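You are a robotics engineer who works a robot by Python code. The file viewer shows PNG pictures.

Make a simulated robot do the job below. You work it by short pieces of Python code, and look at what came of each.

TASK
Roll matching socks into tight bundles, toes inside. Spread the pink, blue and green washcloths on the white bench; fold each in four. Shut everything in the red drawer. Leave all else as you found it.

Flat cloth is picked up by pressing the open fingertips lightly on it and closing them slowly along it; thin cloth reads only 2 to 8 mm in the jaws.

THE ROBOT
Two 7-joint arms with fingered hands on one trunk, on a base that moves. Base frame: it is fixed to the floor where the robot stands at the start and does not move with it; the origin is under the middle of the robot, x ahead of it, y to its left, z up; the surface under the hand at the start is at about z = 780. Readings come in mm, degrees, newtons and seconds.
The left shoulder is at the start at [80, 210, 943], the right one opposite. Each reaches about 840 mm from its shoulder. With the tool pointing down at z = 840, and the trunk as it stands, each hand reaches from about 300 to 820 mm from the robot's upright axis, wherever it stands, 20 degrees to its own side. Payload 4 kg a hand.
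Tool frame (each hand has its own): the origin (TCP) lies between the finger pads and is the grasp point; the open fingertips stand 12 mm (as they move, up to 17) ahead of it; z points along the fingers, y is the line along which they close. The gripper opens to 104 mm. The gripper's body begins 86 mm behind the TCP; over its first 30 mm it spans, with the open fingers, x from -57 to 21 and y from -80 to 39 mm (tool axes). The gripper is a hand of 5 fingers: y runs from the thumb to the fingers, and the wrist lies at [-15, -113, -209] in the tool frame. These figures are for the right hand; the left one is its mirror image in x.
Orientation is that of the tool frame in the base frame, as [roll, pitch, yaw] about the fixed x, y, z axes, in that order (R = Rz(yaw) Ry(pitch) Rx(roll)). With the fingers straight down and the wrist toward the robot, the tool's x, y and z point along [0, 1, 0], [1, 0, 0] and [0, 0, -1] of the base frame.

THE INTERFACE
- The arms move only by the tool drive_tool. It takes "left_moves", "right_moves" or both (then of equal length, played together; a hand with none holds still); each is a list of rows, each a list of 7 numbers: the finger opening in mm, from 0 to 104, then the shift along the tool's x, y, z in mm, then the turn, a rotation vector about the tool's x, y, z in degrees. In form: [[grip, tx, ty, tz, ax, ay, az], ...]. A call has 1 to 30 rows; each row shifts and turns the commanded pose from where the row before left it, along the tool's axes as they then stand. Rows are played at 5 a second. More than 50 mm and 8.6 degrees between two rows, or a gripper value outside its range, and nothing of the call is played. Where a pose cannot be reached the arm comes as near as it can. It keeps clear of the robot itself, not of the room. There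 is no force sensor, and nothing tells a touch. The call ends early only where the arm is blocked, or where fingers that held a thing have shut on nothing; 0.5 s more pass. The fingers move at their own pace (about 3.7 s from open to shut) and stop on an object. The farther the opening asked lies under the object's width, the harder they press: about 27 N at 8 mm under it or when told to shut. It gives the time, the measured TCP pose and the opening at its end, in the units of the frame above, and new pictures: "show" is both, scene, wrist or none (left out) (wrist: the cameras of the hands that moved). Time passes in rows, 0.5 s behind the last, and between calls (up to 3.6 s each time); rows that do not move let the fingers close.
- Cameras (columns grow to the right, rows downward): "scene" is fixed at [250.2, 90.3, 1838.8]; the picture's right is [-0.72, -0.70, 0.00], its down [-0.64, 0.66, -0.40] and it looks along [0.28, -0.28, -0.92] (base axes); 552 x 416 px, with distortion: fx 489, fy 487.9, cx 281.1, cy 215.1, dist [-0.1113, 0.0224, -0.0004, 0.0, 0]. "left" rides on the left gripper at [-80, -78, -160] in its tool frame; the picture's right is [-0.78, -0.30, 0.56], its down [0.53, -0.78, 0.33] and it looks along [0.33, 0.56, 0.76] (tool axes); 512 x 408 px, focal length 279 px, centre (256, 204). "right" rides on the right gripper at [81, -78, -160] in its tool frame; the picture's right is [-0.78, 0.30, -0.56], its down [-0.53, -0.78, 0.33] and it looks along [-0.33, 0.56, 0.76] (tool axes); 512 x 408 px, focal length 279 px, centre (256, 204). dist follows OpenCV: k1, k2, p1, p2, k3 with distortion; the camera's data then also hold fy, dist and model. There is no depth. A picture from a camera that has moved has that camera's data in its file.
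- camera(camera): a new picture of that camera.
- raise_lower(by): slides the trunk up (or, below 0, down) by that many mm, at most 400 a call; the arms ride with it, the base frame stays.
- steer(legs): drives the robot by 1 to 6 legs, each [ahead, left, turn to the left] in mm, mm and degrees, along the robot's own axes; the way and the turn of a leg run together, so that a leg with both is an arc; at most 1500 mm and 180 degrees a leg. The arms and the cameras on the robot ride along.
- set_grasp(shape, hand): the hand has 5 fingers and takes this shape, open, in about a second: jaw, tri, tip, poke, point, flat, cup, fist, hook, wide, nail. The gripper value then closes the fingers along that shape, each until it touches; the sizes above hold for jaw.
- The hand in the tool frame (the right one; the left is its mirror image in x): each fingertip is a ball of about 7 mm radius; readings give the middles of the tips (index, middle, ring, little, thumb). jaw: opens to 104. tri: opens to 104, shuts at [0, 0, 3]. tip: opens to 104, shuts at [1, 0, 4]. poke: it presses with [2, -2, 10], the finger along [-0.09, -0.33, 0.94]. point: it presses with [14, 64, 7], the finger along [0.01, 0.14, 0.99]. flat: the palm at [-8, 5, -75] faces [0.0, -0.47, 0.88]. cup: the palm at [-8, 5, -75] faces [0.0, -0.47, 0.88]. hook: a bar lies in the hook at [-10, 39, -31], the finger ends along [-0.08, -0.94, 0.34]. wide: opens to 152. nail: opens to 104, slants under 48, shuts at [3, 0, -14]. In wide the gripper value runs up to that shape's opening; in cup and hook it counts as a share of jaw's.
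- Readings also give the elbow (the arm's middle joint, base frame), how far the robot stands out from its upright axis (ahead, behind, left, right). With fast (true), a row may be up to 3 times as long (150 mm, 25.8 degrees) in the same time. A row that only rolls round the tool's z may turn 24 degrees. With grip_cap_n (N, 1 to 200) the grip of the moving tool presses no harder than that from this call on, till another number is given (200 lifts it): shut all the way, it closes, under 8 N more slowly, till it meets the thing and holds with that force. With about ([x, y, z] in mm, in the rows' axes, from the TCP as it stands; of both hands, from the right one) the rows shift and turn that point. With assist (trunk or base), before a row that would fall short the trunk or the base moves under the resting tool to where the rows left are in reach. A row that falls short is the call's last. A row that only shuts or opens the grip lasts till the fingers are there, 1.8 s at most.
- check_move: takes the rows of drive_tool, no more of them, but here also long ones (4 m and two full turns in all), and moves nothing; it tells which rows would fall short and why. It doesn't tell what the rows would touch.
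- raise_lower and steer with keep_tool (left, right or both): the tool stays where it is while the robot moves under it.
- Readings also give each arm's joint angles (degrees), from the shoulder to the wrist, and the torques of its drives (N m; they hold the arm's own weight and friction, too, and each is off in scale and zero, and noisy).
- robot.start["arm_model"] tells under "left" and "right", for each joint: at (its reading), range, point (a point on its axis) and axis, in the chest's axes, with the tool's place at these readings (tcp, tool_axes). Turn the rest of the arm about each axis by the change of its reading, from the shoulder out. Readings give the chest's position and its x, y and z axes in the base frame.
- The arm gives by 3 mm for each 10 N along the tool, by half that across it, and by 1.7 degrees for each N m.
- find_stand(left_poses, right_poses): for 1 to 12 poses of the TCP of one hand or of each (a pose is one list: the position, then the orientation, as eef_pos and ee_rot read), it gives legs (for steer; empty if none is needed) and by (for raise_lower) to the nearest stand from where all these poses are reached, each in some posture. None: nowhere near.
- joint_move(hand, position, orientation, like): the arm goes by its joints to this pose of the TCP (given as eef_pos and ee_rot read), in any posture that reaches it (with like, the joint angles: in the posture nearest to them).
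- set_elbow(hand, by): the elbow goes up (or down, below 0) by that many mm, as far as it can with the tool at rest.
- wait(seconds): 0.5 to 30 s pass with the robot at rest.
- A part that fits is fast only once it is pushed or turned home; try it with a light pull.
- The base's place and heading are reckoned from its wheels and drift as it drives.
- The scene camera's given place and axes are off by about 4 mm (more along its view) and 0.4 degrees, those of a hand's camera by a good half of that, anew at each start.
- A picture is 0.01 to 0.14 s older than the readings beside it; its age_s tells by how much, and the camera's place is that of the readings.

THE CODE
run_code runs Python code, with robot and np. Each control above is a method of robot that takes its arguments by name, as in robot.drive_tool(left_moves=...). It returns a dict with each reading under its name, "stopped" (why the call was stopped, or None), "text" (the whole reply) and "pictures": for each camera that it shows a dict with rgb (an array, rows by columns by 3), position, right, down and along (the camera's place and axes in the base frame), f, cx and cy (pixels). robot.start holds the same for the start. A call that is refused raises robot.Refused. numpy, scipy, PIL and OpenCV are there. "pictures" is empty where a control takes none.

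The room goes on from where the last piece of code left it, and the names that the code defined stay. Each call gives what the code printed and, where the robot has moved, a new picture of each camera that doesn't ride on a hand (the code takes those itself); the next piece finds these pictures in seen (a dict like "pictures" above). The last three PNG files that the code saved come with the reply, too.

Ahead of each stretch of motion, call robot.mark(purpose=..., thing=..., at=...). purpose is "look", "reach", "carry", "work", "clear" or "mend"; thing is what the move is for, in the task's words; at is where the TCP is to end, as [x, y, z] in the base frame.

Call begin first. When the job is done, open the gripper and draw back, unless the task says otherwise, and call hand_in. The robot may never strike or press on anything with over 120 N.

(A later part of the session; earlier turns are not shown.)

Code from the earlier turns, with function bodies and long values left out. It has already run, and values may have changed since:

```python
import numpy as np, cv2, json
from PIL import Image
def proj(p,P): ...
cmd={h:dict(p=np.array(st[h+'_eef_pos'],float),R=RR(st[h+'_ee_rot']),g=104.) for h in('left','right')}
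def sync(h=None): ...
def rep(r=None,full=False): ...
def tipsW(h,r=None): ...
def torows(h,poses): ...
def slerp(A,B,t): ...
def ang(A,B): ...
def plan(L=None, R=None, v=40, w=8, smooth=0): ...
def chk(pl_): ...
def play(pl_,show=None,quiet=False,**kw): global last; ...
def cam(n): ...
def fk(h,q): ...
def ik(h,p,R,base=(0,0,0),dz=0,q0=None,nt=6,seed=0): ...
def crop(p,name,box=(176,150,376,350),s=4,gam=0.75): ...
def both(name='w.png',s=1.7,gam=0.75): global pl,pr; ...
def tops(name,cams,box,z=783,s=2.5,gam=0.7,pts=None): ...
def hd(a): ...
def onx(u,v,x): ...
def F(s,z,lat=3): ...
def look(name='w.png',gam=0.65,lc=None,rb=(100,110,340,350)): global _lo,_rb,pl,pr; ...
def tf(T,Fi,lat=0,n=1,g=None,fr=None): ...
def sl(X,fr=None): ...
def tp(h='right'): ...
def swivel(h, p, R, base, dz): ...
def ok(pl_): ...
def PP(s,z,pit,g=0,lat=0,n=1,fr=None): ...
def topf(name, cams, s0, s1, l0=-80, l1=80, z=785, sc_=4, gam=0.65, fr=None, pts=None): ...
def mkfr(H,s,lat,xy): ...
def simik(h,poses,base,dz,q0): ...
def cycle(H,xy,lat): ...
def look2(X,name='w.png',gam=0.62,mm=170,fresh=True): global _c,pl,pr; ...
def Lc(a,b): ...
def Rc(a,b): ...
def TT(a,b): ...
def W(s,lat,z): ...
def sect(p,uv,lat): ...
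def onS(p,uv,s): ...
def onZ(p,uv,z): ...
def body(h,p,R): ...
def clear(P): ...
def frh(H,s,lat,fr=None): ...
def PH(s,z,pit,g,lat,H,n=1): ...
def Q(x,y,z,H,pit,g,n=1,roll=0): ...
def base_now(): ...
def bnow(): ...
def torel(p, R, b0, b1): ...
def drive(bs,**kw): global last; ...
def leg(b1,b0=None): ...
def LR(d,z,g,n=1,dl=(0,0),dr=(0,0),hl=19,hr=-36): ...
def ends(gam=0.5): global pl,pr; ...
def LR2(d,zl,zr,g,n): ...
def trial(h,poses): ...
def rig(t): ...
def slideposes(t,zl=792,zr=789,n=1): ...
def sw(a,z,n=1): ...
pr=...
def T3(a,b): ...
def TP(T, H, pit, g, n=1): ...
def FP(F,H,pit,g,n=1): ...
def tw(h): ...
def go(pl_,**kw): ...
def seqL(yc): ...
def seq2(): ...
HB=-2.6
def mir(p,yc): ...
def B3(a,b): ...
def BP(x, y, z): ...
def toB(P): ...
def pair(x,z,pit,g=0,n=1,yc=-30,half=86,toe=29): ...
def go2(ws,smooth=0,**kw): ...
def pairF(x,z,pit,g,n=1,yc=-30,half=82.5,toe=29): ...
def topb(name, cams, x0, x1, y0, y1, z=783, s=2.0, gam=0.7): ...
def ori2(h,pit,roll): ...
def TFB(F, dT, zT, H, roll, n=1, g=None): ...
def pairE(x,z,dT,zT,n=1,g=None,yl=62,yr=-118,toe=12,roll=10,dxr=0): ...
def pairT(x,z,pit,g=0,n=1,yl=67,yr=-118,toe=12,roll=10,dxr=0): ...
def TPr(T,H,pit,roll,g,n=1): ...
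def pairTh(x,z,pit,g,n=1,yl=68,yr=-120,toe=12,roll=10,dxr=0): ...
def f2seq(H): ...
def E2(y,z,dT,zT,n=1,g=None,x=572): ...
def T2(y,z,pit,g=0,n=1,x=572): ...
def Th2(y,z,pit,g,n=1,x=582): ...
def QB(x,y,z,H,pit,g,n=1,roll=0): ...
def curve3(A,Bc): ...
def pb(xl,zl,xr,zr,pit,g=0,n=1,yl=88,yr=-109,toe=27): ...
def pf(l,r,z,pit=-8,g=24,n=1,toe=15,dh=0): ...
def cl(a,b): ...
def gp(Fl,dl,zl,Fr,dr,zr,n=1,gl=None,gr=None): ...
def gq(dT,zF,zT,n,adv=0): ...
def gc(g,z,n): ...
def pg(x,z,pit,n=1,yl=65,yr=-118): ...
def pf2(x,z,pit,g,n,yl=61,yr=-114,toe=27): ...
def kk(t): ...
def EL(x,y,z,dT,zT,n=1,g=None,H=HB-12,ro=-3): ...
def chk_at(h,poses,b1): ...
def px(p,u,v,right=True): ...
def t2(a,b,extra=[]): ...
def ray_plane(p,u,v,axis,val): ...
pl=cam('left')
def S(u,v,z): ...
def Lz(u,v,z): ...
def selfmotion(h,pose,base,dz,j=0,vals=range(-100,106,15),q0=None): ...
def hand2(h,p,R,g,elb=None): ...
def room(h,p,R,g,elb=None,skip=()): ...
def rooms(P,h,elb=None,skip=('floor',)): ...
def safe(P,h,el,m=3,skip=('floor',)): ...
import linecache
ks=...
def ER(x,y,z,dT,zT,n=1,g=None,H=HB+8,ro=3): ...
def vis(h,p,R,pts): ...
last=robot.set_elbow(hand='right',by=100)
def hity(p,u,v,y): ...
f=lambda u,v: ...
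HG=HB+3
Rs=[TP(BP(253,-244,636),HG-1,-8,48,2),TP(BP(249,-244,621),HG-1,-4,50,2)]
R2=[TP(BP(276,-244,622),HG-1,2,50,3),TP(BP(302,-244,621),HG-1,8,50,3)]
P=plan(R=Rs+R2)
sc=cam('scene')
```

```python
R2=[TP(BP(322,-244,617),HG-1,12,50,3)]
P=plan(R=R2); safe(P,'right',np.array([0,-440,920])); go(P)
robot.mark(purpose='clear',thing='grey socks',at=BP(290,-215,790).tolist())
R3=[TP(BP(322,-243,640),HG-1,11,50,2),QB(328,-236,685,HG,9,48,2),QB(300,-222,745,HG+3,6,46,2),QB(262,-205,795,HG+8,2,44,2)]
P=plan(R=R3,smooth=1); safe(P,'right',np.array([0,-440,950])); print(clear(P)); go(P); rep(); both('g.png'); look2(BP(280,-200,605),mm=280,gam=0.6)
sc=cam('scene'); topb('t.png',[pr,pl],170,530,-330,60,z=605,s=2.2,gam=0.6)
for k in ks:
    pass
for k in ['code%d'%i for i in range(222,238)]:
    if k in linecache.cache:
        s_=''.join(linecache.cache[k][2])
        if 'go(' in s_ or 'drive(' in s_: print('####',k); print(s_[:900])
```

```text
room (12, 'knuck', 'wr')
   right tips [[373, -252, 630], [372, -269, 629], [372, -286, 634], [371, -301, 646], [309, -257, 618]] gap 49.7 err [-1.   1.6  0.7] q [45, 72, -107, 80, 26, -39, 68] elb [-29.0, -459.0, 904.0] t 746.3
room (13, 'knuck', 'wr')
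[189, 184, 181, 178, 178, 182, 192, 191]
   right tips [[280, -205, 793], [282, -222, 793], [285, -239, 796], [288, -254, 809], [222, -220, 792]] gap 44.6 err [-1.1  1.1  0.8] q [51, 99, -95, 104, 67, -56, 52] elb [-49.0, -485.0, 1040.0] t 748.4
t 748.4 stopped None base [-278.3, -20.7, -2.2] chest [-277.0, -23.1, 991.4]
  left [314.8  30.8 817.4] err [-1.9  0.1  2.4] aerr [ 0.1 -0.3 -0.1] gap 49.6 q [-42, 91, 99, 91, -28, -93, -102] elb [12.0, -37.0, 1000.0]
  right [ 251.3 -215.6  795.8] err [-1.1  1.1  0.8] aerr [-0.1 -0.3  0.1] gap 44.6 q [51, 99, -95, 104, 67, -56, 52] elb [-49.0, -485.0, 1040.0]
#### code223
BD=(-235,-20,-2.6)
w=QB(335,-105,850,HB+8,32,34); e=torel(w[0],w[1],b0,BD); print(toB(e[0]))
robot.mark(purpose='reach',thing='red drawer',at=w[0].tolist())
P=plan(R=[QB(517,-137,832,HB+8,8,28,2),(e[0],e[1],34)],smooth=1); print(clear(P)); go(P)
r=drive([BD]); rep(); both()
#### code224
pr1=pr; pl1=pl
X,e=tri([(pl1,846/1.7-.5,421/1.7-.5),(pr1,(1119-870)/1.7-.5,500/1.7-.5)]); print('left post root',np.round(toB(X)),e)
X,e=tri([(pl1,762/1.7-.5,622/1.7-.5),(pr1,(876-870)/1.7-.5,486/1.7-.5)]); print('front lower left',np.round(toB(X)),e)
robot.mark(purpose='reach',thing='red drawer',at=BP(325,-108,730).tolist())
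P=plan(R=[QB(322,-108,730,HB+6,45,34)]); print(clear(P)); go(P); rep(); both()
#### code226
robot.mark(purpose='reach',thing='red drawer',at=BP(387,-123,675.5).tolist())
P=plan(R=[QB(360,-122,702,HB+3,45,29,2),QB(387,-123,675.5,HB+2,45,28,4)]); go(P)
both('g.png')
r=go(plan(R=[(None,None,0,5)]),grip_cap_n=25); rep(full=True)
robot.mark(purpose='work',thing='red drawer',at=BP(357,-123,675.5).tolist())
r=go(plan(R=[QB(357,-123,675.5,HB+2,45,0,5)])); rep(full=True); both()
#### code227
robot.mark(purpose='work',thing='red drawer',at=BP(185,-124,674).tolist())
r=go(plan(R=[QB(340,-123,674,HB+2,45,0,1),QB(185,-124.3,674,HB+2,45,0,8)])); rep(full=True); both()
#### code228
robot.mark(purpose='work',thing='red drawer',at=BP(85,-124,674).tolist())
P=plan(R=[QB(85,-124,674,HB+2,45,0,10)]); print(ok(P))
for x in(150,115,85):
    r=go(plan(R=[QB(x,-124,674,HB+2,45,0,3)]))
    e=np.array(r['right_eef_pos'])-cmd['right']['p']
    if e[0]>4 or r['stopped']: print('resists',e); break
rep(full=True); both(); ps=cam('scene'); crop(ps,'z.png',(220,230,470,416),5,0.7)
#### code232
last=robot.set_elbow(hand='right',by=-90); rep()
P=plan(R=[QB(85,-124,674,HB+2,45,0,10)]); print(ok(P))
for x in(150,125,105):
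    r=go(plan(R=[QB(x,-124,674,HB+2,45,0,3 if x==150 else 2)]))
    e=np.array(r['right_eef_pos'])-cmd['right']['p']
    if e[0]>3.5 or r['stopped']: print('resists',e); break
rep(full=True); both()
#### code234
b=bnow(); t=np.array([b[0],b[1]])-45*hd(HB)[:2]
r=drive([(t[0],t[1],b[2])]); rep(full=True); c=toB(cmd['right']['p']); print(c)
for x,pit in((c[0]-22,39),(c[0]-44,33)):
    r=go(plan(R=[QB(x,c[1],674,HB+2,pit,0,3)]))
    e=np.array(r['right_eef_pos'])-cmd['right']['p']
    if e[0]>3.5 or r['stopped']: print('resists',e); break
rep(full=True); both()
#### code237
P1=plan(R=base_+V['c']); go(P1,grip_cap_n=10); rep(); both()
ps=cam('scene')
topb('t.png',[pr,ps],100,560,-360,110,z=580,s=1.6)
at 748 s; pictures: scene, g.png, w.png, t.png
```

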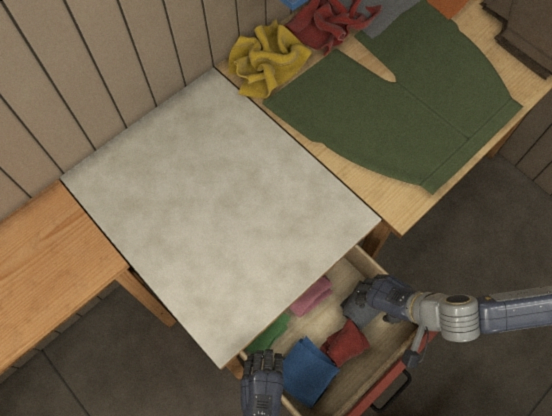

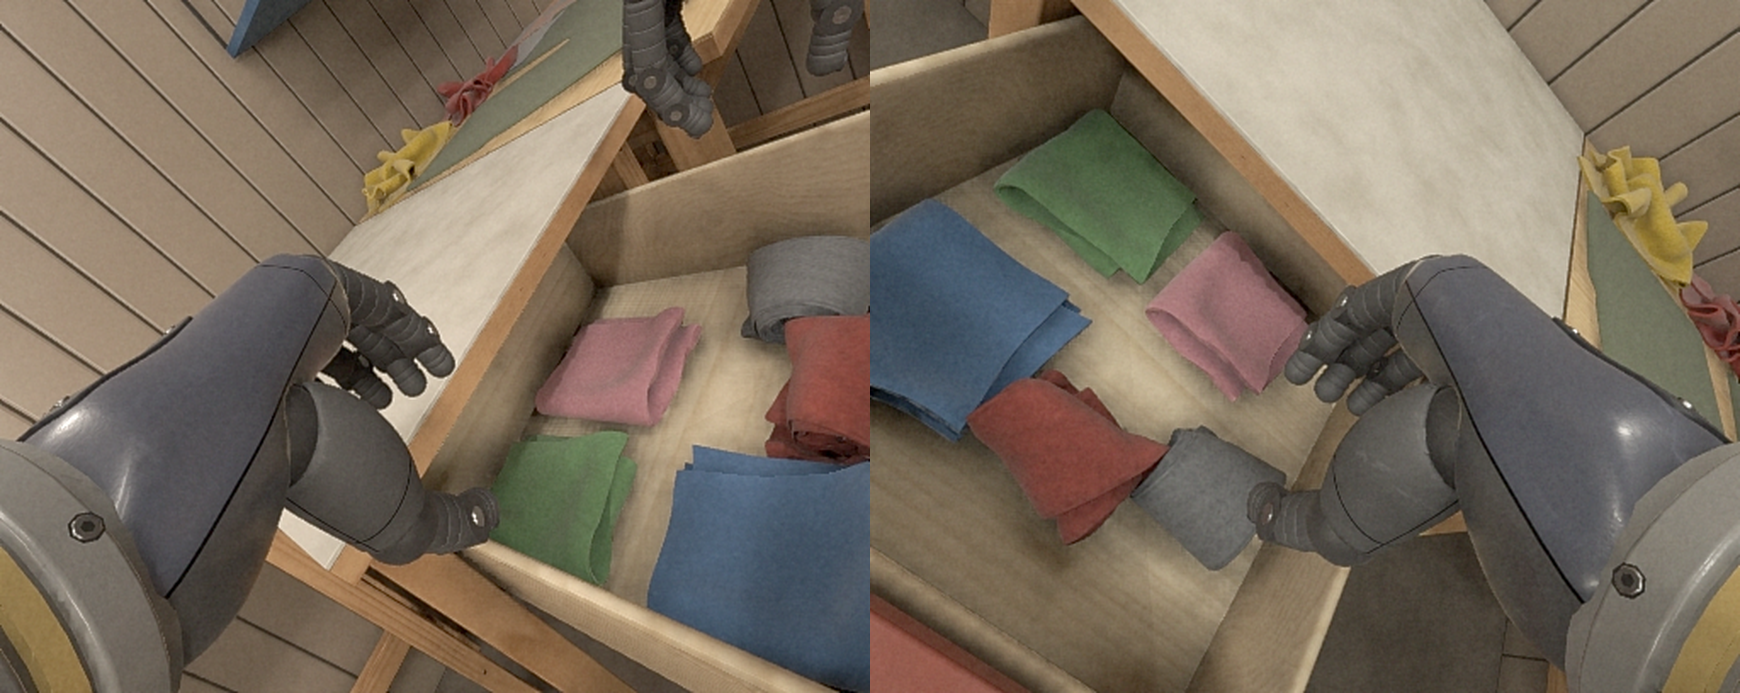

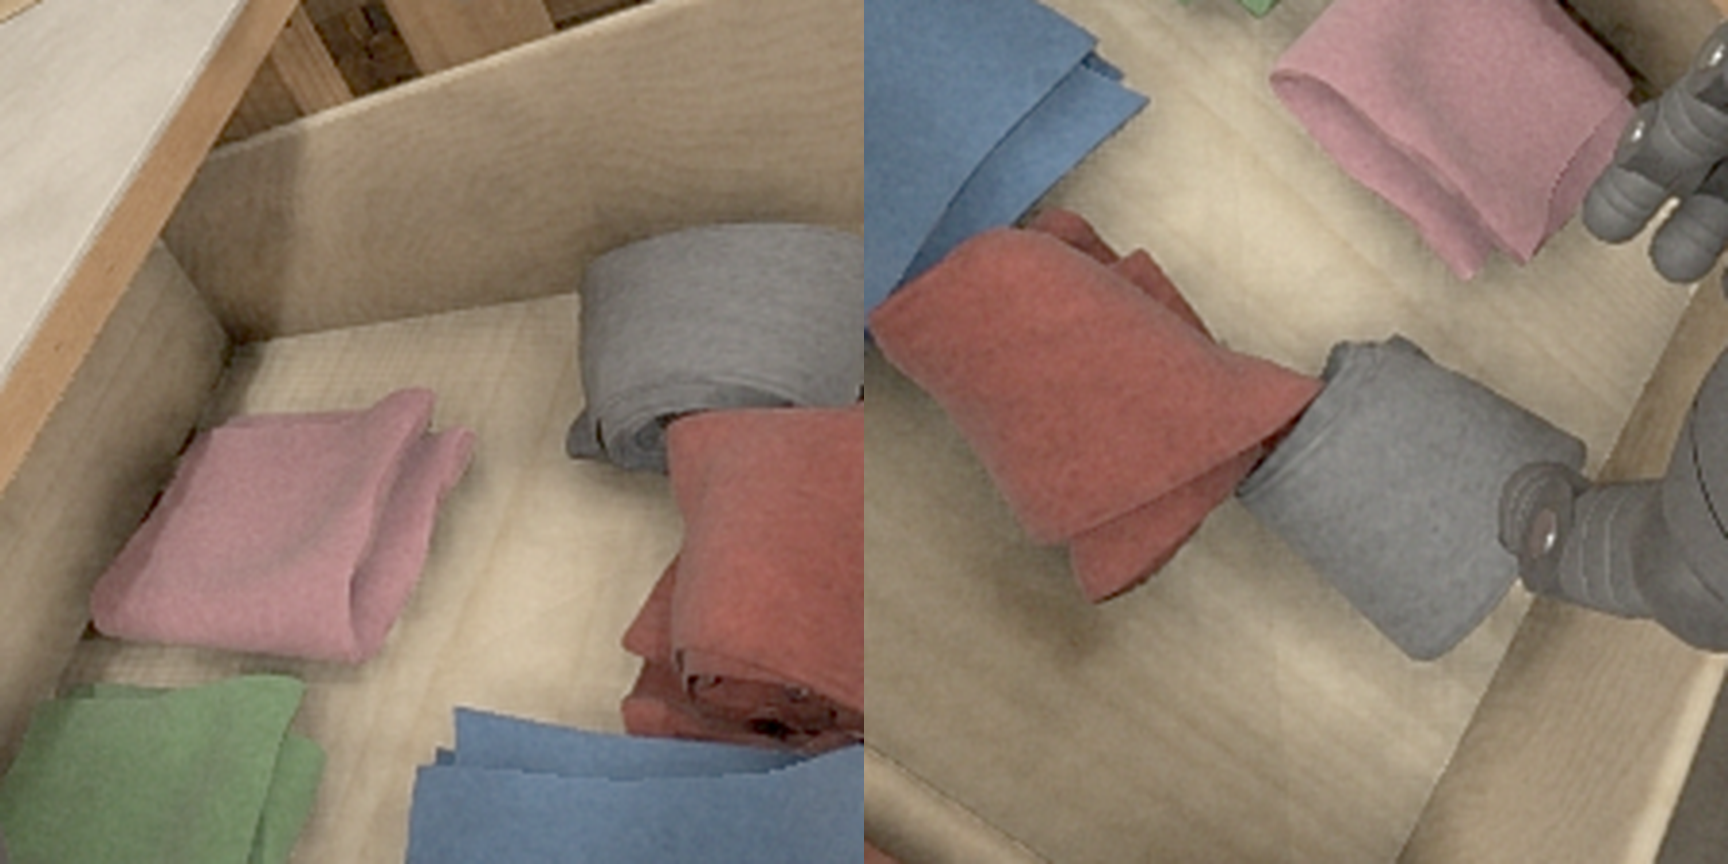

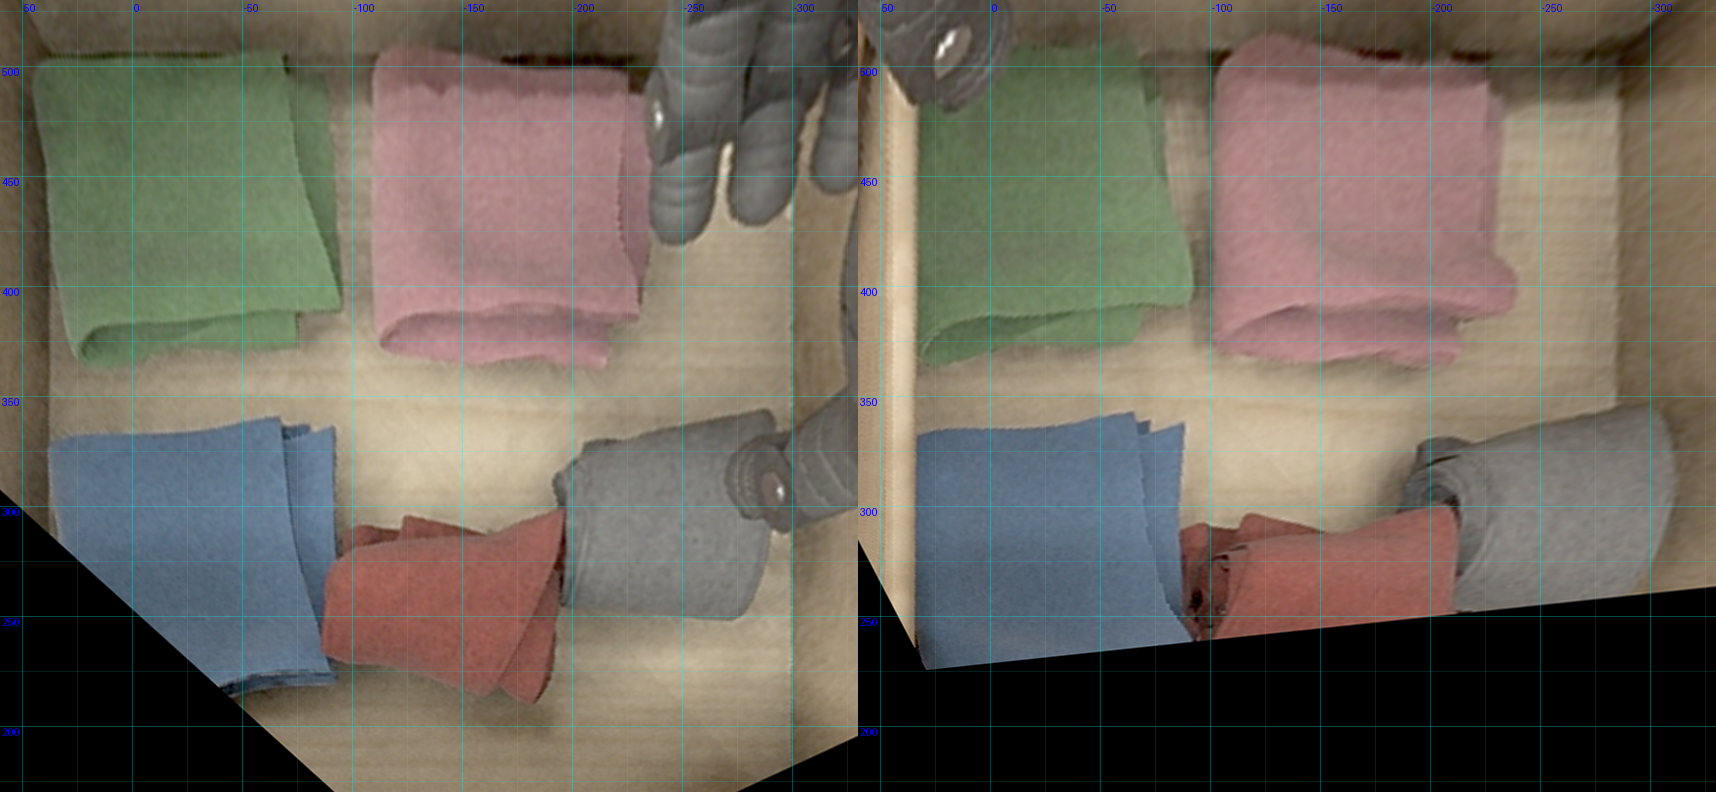

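```python
S0=robot.start['pictures']; print(S0.keys())
sc=cam('scene')
a=crop(S0['scene'],None,(0,0,552,416),1.6,0.8); b=crop(sc,None,(0,0,552,416),1.6,0.8)
im=Image.new('RGB',(a.width*2,a.height)); im.paste(a,(0,0)); im.paste(b,(a.width,0)); im.save('s.png')
a=crop(S0['left'],None,(0,0,512,408),1.7,0.75); b=crop(S0['right'],None,(0,0,512,408),1.7,0.75)
im=Image.new('RGB',(a.width*2,a.height)); im.paste(a,(0,0)); im.paste(b,(a.width,0)); im.save('g.png')
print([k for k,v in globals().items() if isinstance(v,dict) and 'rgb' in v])
```

```text
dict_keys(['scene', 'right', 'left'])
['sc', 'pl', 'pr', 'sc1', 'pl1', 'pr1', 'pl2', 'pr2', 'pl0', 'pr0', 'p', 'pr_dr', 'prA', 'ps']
at 748 s; pictures: s.png, g.png
```

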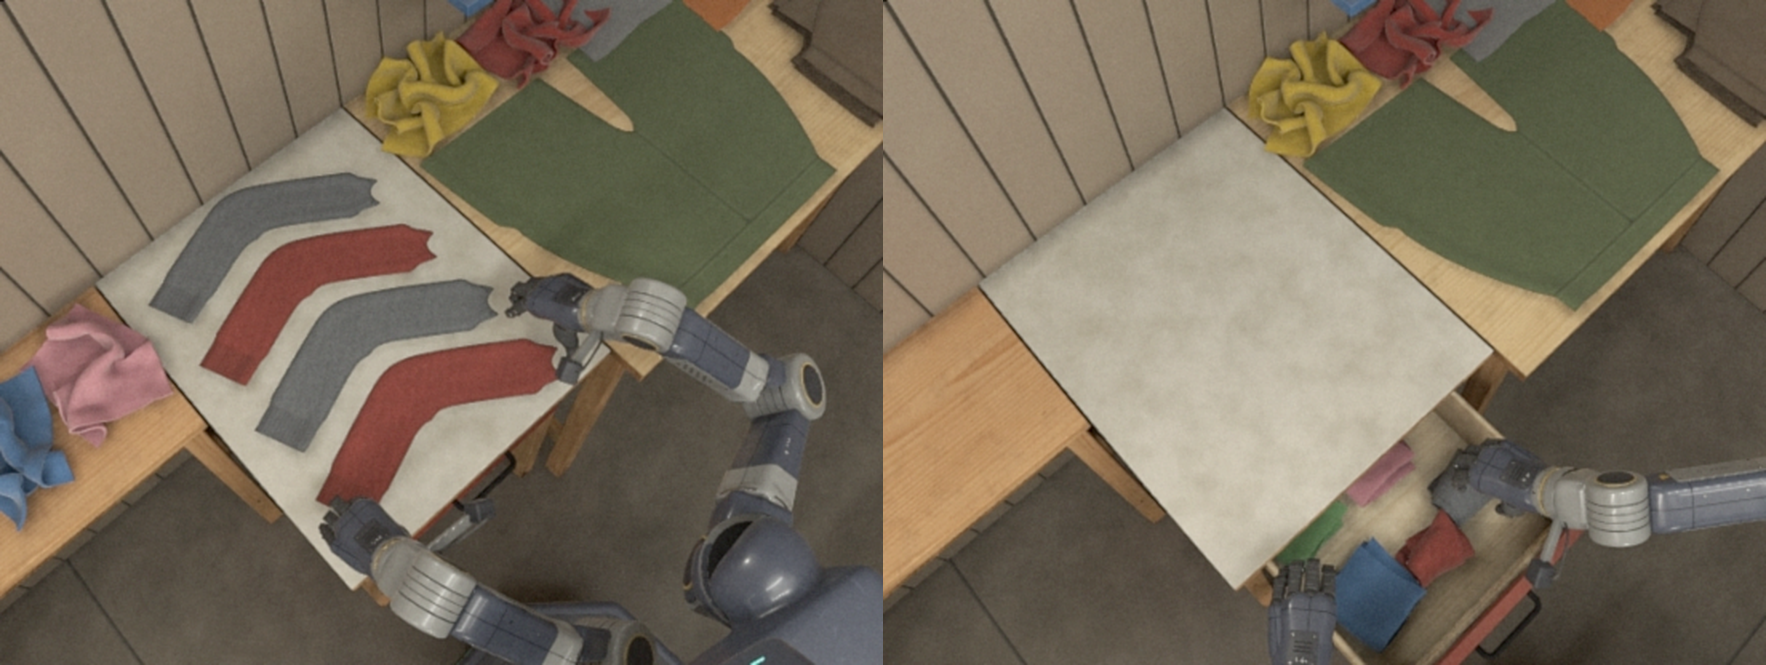

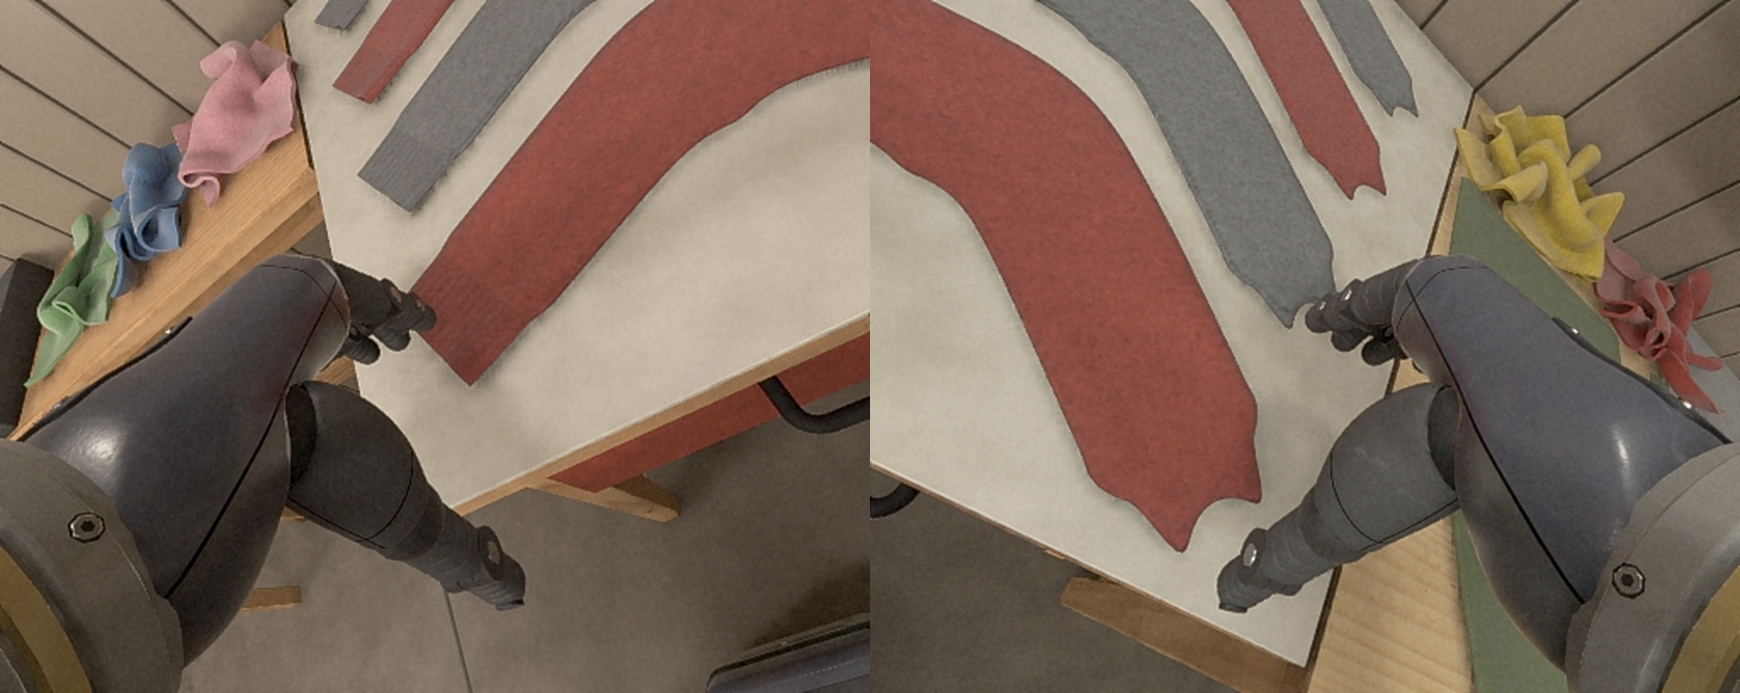

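```python
Rs=[QB(170,-185,812,HB+14,4,38,3),QB(92,-155,788,HB+14,7,34,3),QB(76,-134,738,HB+9,17,30,2),QB(80,-124,696,HB+3,29,28,2)]
Rh=[QB(96,-124,675,HB+2,33,28,3)]
Ls=[QB(305,80,828,HB-45,25,52),QB(290,130,842,HB-42,22,54),QB(280,160,850,HB-40,20,56),QB(275,175,852,HB-38,18,56)]
P=plan(L=Ls,R=Rs,smooth=1); print(ok(P),clear(P)); print(rooms(P,'right',None))
Pf=plan(R=Rs+Rh+[QB(200,-124,674,HB+2,45,0),QB(388,-123,675,HB+2,45,0)]); print(ok(Pf))
o=simik('right',Pf['right'],bnow(),50,last['right_joint angles'])
for e,q,el_ in o[::2]: print(round(e,1),np.round(q),np.round(el_))
o=simik('left',P['left'],bnow(),50,last['left_joint angles']); print(np.round(o[-1][1]),np.round(o[-1][2]))
print(vis('left',Ls[-1][0],Ls[-1][1],[BP(418,61,750),BP(418,-320,750),BP(385,-124,677),BP(250,-124,677)]))
```

```text
True [196, 204, 215, 226, 240, 253, 267, 281, 295, 310]
[(66, 'thumb', 'panel'), (51, 'thumb', 'panel'), (45, 'thumb', 'panel'), (41, 'thumb', 'panel'), (35, 'tip', 'panel'), (23, 'tip', 'panel'), (14, 'tip', 'panel'), (16, 'tip', 'panel'), (9, 'fing', 'panel'), (13, 'fing', 'panel')]
True
0.0 [ 55.  93. -90. 110.  63. -62.  52.] [ -60. -496. 1008.]
0.0 [ 59.  86. -83. 124.  58. -73.  54.] [ -80. -505.  970.]
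0.0 [ 59.  84. -88. 136.  49. -76.  66.] [ -80. -504.  963.]
0.0 [  53.   78. -107.  144.   21.  -83.   84.] [ -54. -487.  936.]
0.0 [  56.   55. -134.  138.  -24.  -92.   87.] [ -84. -455.  831.]
0.0 [  55.   49. -143.  130.  -40.  -93.   95.] [ -88. -442.  811.]
0.0 [  55.   49. -145.  125.  -44.  -92.   98.] [ -89. -440.  809.]
0.0 [  59.   46. -137.  115.  -49.  -78.   99.] [-108. -439.  797.]
0.0 [  60.   39. -122.  104.  -52.  -62.   95.] [-127. -417.  769.]
0.0 [ 50.  31. -98.  92. -51. -45.  85.] [-128. -369.  737.]
0.0 [ 32.  36. -78.  77. -47. -39.  87.] [ -75. -348.  748.]
[ -30.  102.   96.   97.  -48.  -97. -104.] [  46.   11. 1056.]
([(290, 184), (408, 4), (390, 121), (499, 114)], array([128., 187., 980.]))
at 748 s; pictures: scene
```

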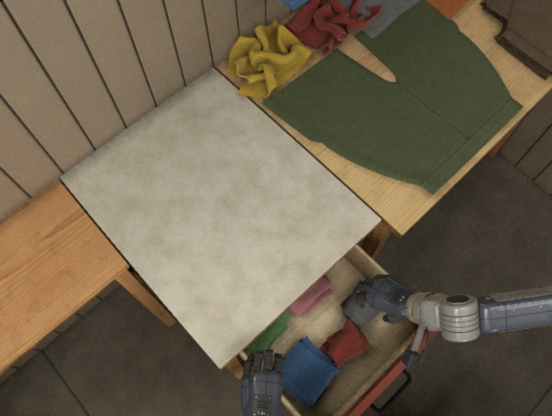

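```python
robot.mark(purpose='reach',thing='red drawer',at=BP(96,-124,675).tolist())
Rs[2]=QB(73,-134,738,HB+9,17,30,2); Rs[3]=QB(78,-124,700,HB+3,29,28,2)
P=plan(L=Ls,R=Rs,smooth=1); safe(P,'right',None,m=8); go(P); rep(); both('g.png')
for nm,X in(('bar',BP(95,-124,677)),('barL',BP(95,-85,677)),('panelTop',BP(127,-60,752))): print(nm,np.round(np.array(proj(pr,X))*1.7+[870,0]),np.round(np.array(proj(pl,X))*1.7))
```

```text
room (12, 'fing', 'panel')
   left tips [[304, 136, 860], [314, 149, 861], [323, 163, 866], [333, 174, 877], [255, 183, 840]] gap 55.0 err [-2.2  0.5  1.8] q [-30, 94, 89, 98, -40, -103, -99] elb [49.0, 6.0, 1018.1] t 751.0
   right tips [[92, -119, 708], [92, -136, 707], [90, -153, 712], [87, -169, 723], [55, -126, 687]] gap 29.4 err [-0.3  2.   0.9] q [33, 63, -140, 132, -24, -108, 111] elb [8.0, -404.0, 872.0] t 751.0
t 751.0 stopped None base [-278.3, -20.7, -2.2] chest [-277.2, -22.6, 994.6]
  left [280.5 162.8 853.8] err [-2.2  0.5  1.8] aerr [-0.1 -0.2  0.2] gap 55.0 q [-30, 94, 89, 98, -40, -103, -99] elb [49.0, 6.0, 1018.1]
  right [  72.  -125.4  700.9] err [-0.3  2.   0.9] aerr [-0.1 -0.2 -0.1] gap 29.4 q [33, 63, -140, 132, -24, -108, 111] elb [8.0, -404.0, 872.0]
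bar [1270.  444.] [1305.  169.]
barL [1198.  399.] [1289.  238.]
panelTop [1263.  207.] [1178.  153.]
at 751 s; pictures: scene, g.png
```

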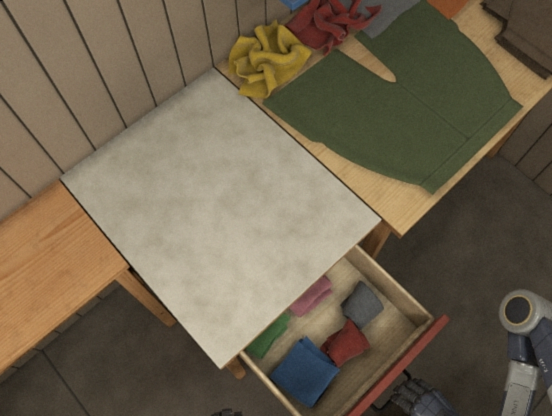

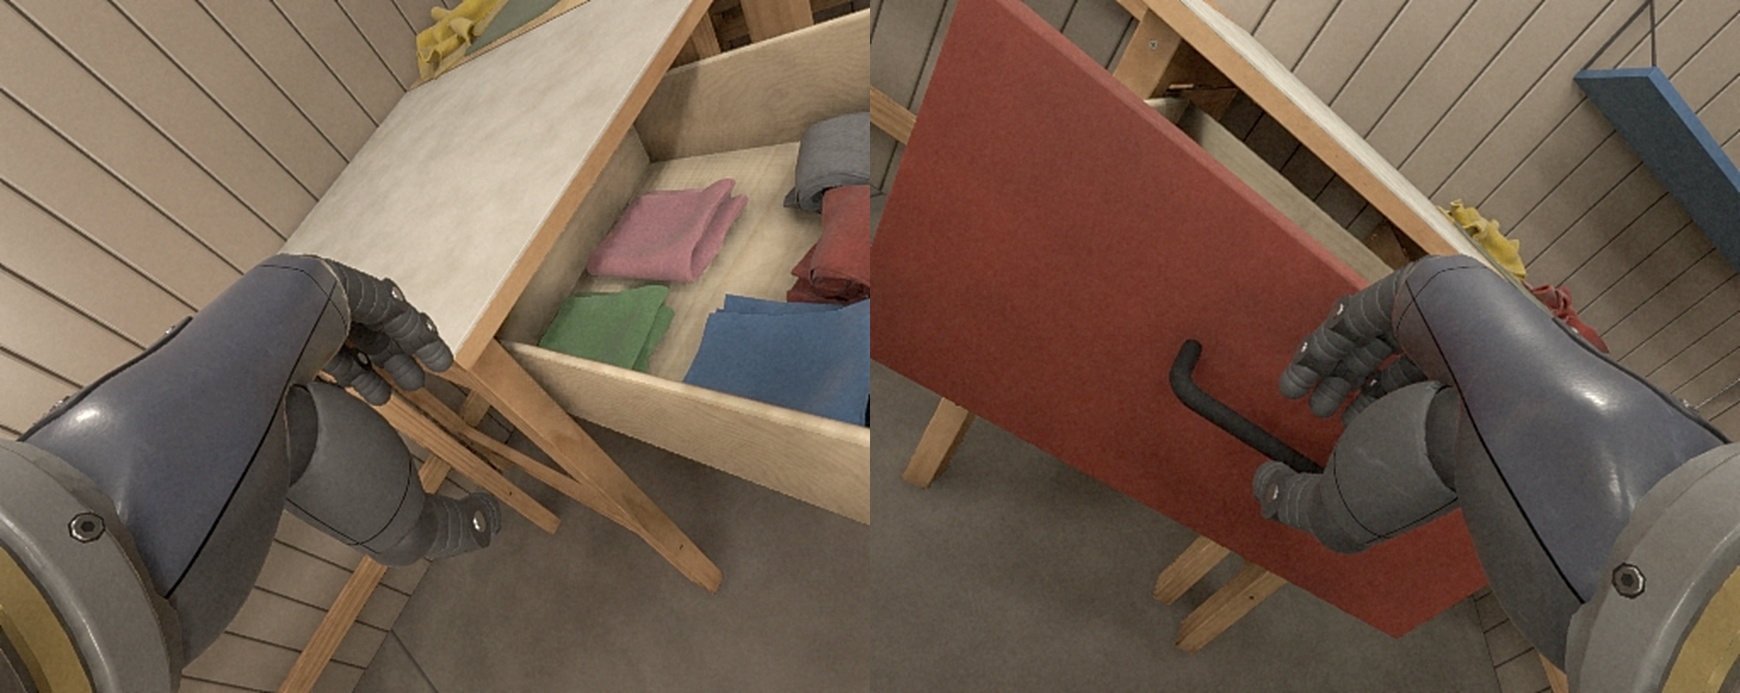

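```python
P=plan(R=[QB(96,-124,675,HB+2,33,24,3)]); print(rooms(P,'right',None)); go(P)
go(plan(R=[(None,None,0,4)]),grip_cap_n=25); rep(full=True)
robot.mark(purpose='work',thing='red drawer',at=BP(388,-123,675).tolist())
go(plan(R=[QB(102,-124,675,HB+2,34,0,1),QB(114,-124,675,HB+2,35,0,1),QB(132,-124,675,HB+2,37,0,1),QB(150,-124,675,HB+2,39,0,1),QB(160,-124,675,HB+2,40,0,1)])); rep(full=True); both()
```

```text
[(10, 'fing', 'panel'), (6, 'fing', 'panel'), (2, 'fing', 'panel')]
   right tips [[104, -121, 682], [107, -138, 683], [105, -153, 687], [102, -170, 699], [79, -125, 669]] gap 23.2 err [-0.4  1.7  1. ] q [37, 58, -143, 125, -32, -103, 111] elb [-12.0, -412.0, 851.0] t 752.1
   right tips [[100, -120, 678], [99, -137, 679], [98, -153, 679], [92, -168, 692], [82, -126, 669]] gap 10.9 err [-1.1  2.  -0.2] q [37, 58, -143, 125, -32, -103, 111] elb [-12.0, -411.0, 850.0] t 753.8
t 753.8 stopped None base [-278.3, -20.7, -2.2] chest [-277.3, -22.6, 994.4]
  left [280.6 163.  854.2] err [-2.1  0.7  2.2] aerr [-0.1 -0.2  0.2] gap 55.0 q [-30, 94, 89, 98, -40, -103, -99] elb [49.0, 6.0, 1018.1]
    tips [[-5.6, 35.4, 4.6], [11.1, 35.5, 4.1], [27.6, 34.8, -0.9], [43.0, 38.0, -11.5], [-0.6, -35.3, 3.1]] tau [-0.33, 12.66, -4.64, 0.19, 1.02, -0.19, -0.03]
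  right [  89.2 -126.2  674.8] err [-1.1  2.  -0.2] aerr [-0.2  0.2 -0.1] gap 10.9 q [37, 58, -143, 125, -32, -103, 111] elb [-12.0, -411.0, 850.0]
    tips [[6.1, 10.4, 3.2], [-11.0, 10.3, 1.7], [-26.4, 10.3, 1.4], [-41.7, 11.8, -12.5], [0.0, -9.1, 0.5]] tau [0.61, 8.06, 4.58, 3.47, -2.64, -0.55, 0.19]
   right tips [[163, -125, 680], [162, -140, 680], [162, -156, 680], [154, -171, 692], [147, -129, 669]] gap 10.3 err [-0.7  1.7 -0.2] q [37, 62, -138, 116, -34, -95, 114] elb [-7.0, -418.0, 865.0] t 755.2
t 755.2 stopped None base [-278.3, -20.7, -2.2] chest [-277.0, -22.8, 994.3]
  left [280.8 162.9 854.1] err [-1.9  0.6  2.1] aerr [-0.1 -0.2  0.2] gap 55.0 q [-30, 94, 89, 98, -40, -103, -99] elb [49.0, 6.0, 1018.1]
    tips [[-5.6, 35.4, 4.6], [11.1, 35.5, 4.1], [27.6, 34.8, -0.9], [43.0, 38.0, -11.5], [-0.6, -35.3, 3.1]] tau [-0.42, 13.15, -4.99, 0.17, 1.06, -0.24, 0.0]
  right [ 153.5 -129.4  674.8] err [-0.7  1.7 -0.2] aerr [-0.3  0.2  0.1] gap 10.3 q [37, 62, -138, 116, -34, -95, 114] elb [-7.0, -418.0, 865.0]
    tips [[4.6, 10.6, 1.6], [-11.0, 10.3, 1.7], [-26.4, 10.3, 1.4], [-41.7, 11.8, -12.5], [0.0, -9.1, 0.5]] tau [-0.05, 8.7, 6.58, 3.16, -3.23, -0.6, 0.22]
at 755 s; pictures: scene, w.png
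```

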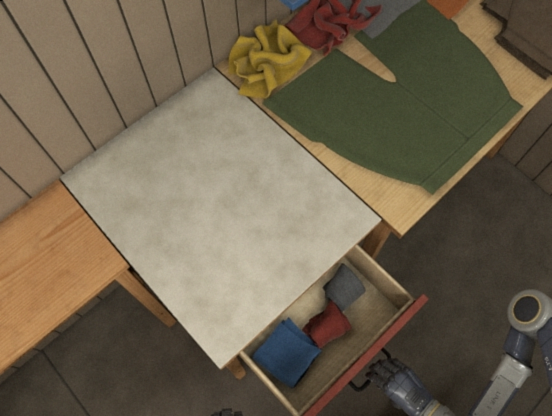

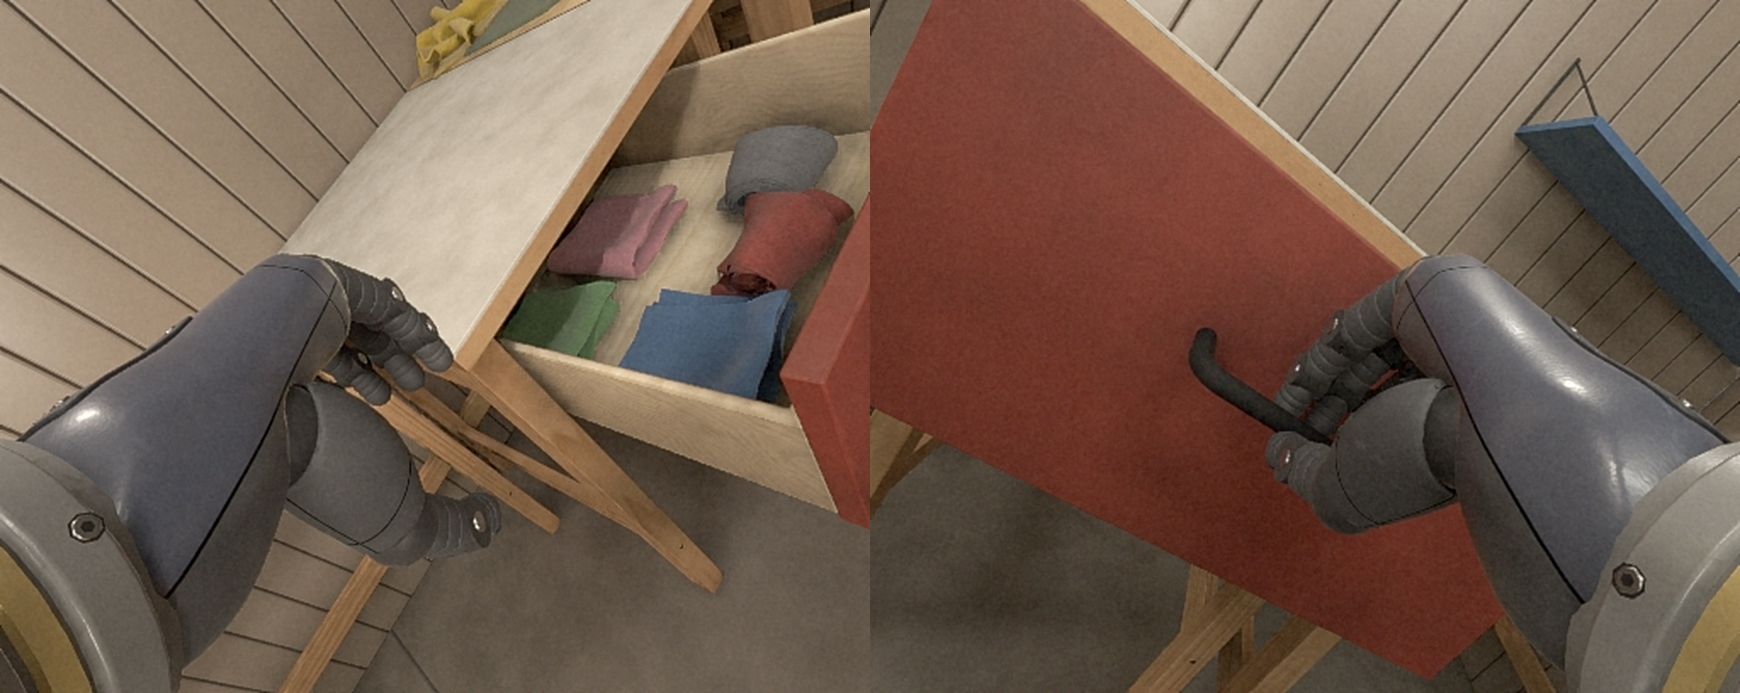

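```python
xs=[168,183,203,226,250,274,298,320,339,355,367,375,380]
pts_=[41,42.5,44,45]+[45]*9
P=plan(R=[QB(x,-124+ (x-160)/228*0.7,675,HB+2,p_,0,1) for x,p_ in zip(xs,pts_)])
print(min(room('right',*w[:3],None,('floor','panel','infront','wl','wr','back')) for w in P['right']))
go(P); rep(full=True); both(); tq0=np.array(last['right_joint torques'])
```

```text
(24, 'knuck', 'slab')
   right tips [[382, -135, 678], [382, -151, 679], [380, -168, 681], [373, -182, 691], [369, -140, 666]] gap 9.5 err [-0.4  0.4 -1. ] q [26, 70, -121, 79, -26, -62, 123] elb [36.0, -384.0, 902.0] t 758.3
t 758.3 stopped None base [-278.3, -20.7, -2.2] chest [-276.0, -22.9, 994.5]
  left [281.1 162.8 854. ] err [-1.6  0.5  2. ] aerr [-0.1 -0.1  0.2] gap 55.0 q [-30, 95, 89, 98, -40, -103, -99] elb [49.0, 6.0, 1018.1]
    tips [[-5.6, 35.4, 4.6], [11.1, 35.5, 4.1], [27.6, 34.8, -0.9], [43.0, 38.0, -11.5], [-0.6, -35.3, 3.1]] tau [-0.58, 12.65, -4.65, 0.28, 1.05, -0.27, -0.05]
  right [ 373.6 -140.   674. ] err [-0.4  0.4 -1. ] aerr [-0.1  0.1 -0.1] gap 9.5 q [26, 70, -121, 79, -26, -62, 123] elb [36.0, -384.0, 902.0]
    tips [[5.3, 9.3, 3.1], [-11.4, 9.5, 2.0], [-28.2, 9.7, 0.3], [-41.7, 11.8, -12.5], [0.1, -8.8, 2.2]] tau [-1.16, 15.49, 10.09, 1.14, -3.21, -0.92, 0.27]
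at 758 s; pictures: scene, w.png
```

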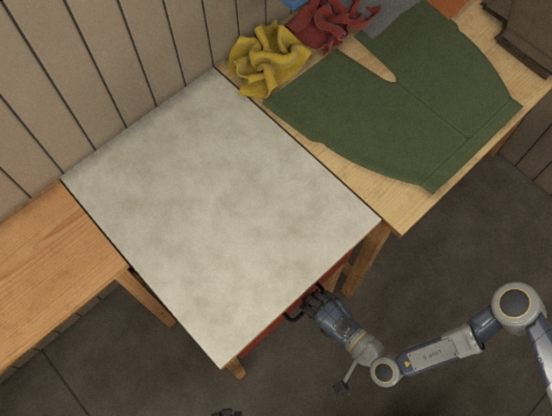

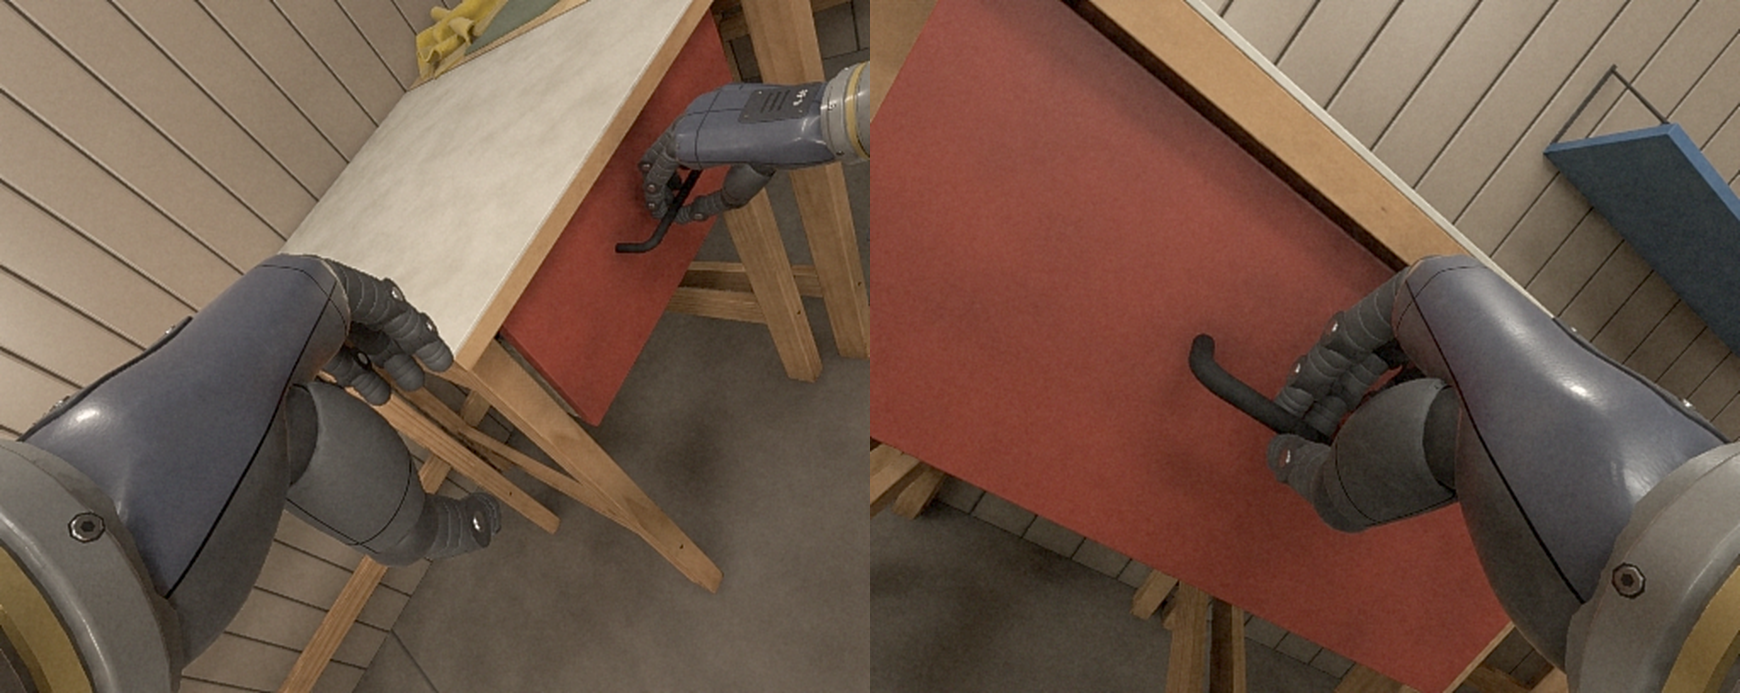

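```python
for x,n in((389,3),(393,2),(396,2)):
    r=go(plan(R=[QB(x,-123.3,675,HB+2,45,0,n)])); e=np.array(r['right_eef_pos'])-cmd['right']['p']
    print(x,np.round(toB(r['right_eef_pos']),1),np.round(np.array(r['right_joint torques'])-tq0,1))
    if e[0]<-3 or r['stopped']: print('at the stop'); break
both(); sc=cam('scene')
a=crop(S0['scene'],None,(220,230,400,390),5,0.7); b=crop(sc,None,(220,230,400,390),5,0.7)
im=Image.new('RGB',(a.width*2,a.height)); im.paste(a,(0,0)); im.paste(b,(a.width,0)); im.save('s.png')
```

```text
right tips [[391, -134, 677], [389, -152, 678], [389, -168, 679], [382, -182, 690], [377, -140, 666]] gap 9.6 err [-0.4  0.8 -2.5] q [25, 70, -120, 76, -25, -60, 123] elb [38.0, -381.0, 901.0] t 759.6
389 [ 388.6 -122.5  672.5] [-0.6  1.3  1.3 -0.2 -0.6 -0.2  0.1]
   right tips [[390, -133, 674], [391, -151, 674], [390, -168, 675], [385, -181, 688], [380, -139, 664]] gap 9.4 err [-1.4  1.3 -4.5] q [24, 70, -120, 76, -26, -60, 123] elb [38.0, -379.0, 900.0] t 760.5
393 [ 391.5 -122.1  670.5] [ 0.8  3.3  2.5 -0.4 -1.  -0.5  0.1]
   right tips [[391, -133, 671], [392, -151, 674], [390, -166, 675], [387, -181, 687], [383, -140, 664]] gap 8.6 err [-2.7  1.8 -5.4] q [24, 70, -120, 75, -26, -59, 124] elb [38.0, -378.0, 900.0] t 761.4
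396 [ 393.2 -121.6  669.6] [ 0.9  4.4  3.6 -1.3 -1.4 -0.8  0.1]
at 761 s; pictures: scene, w.png, s.png
```

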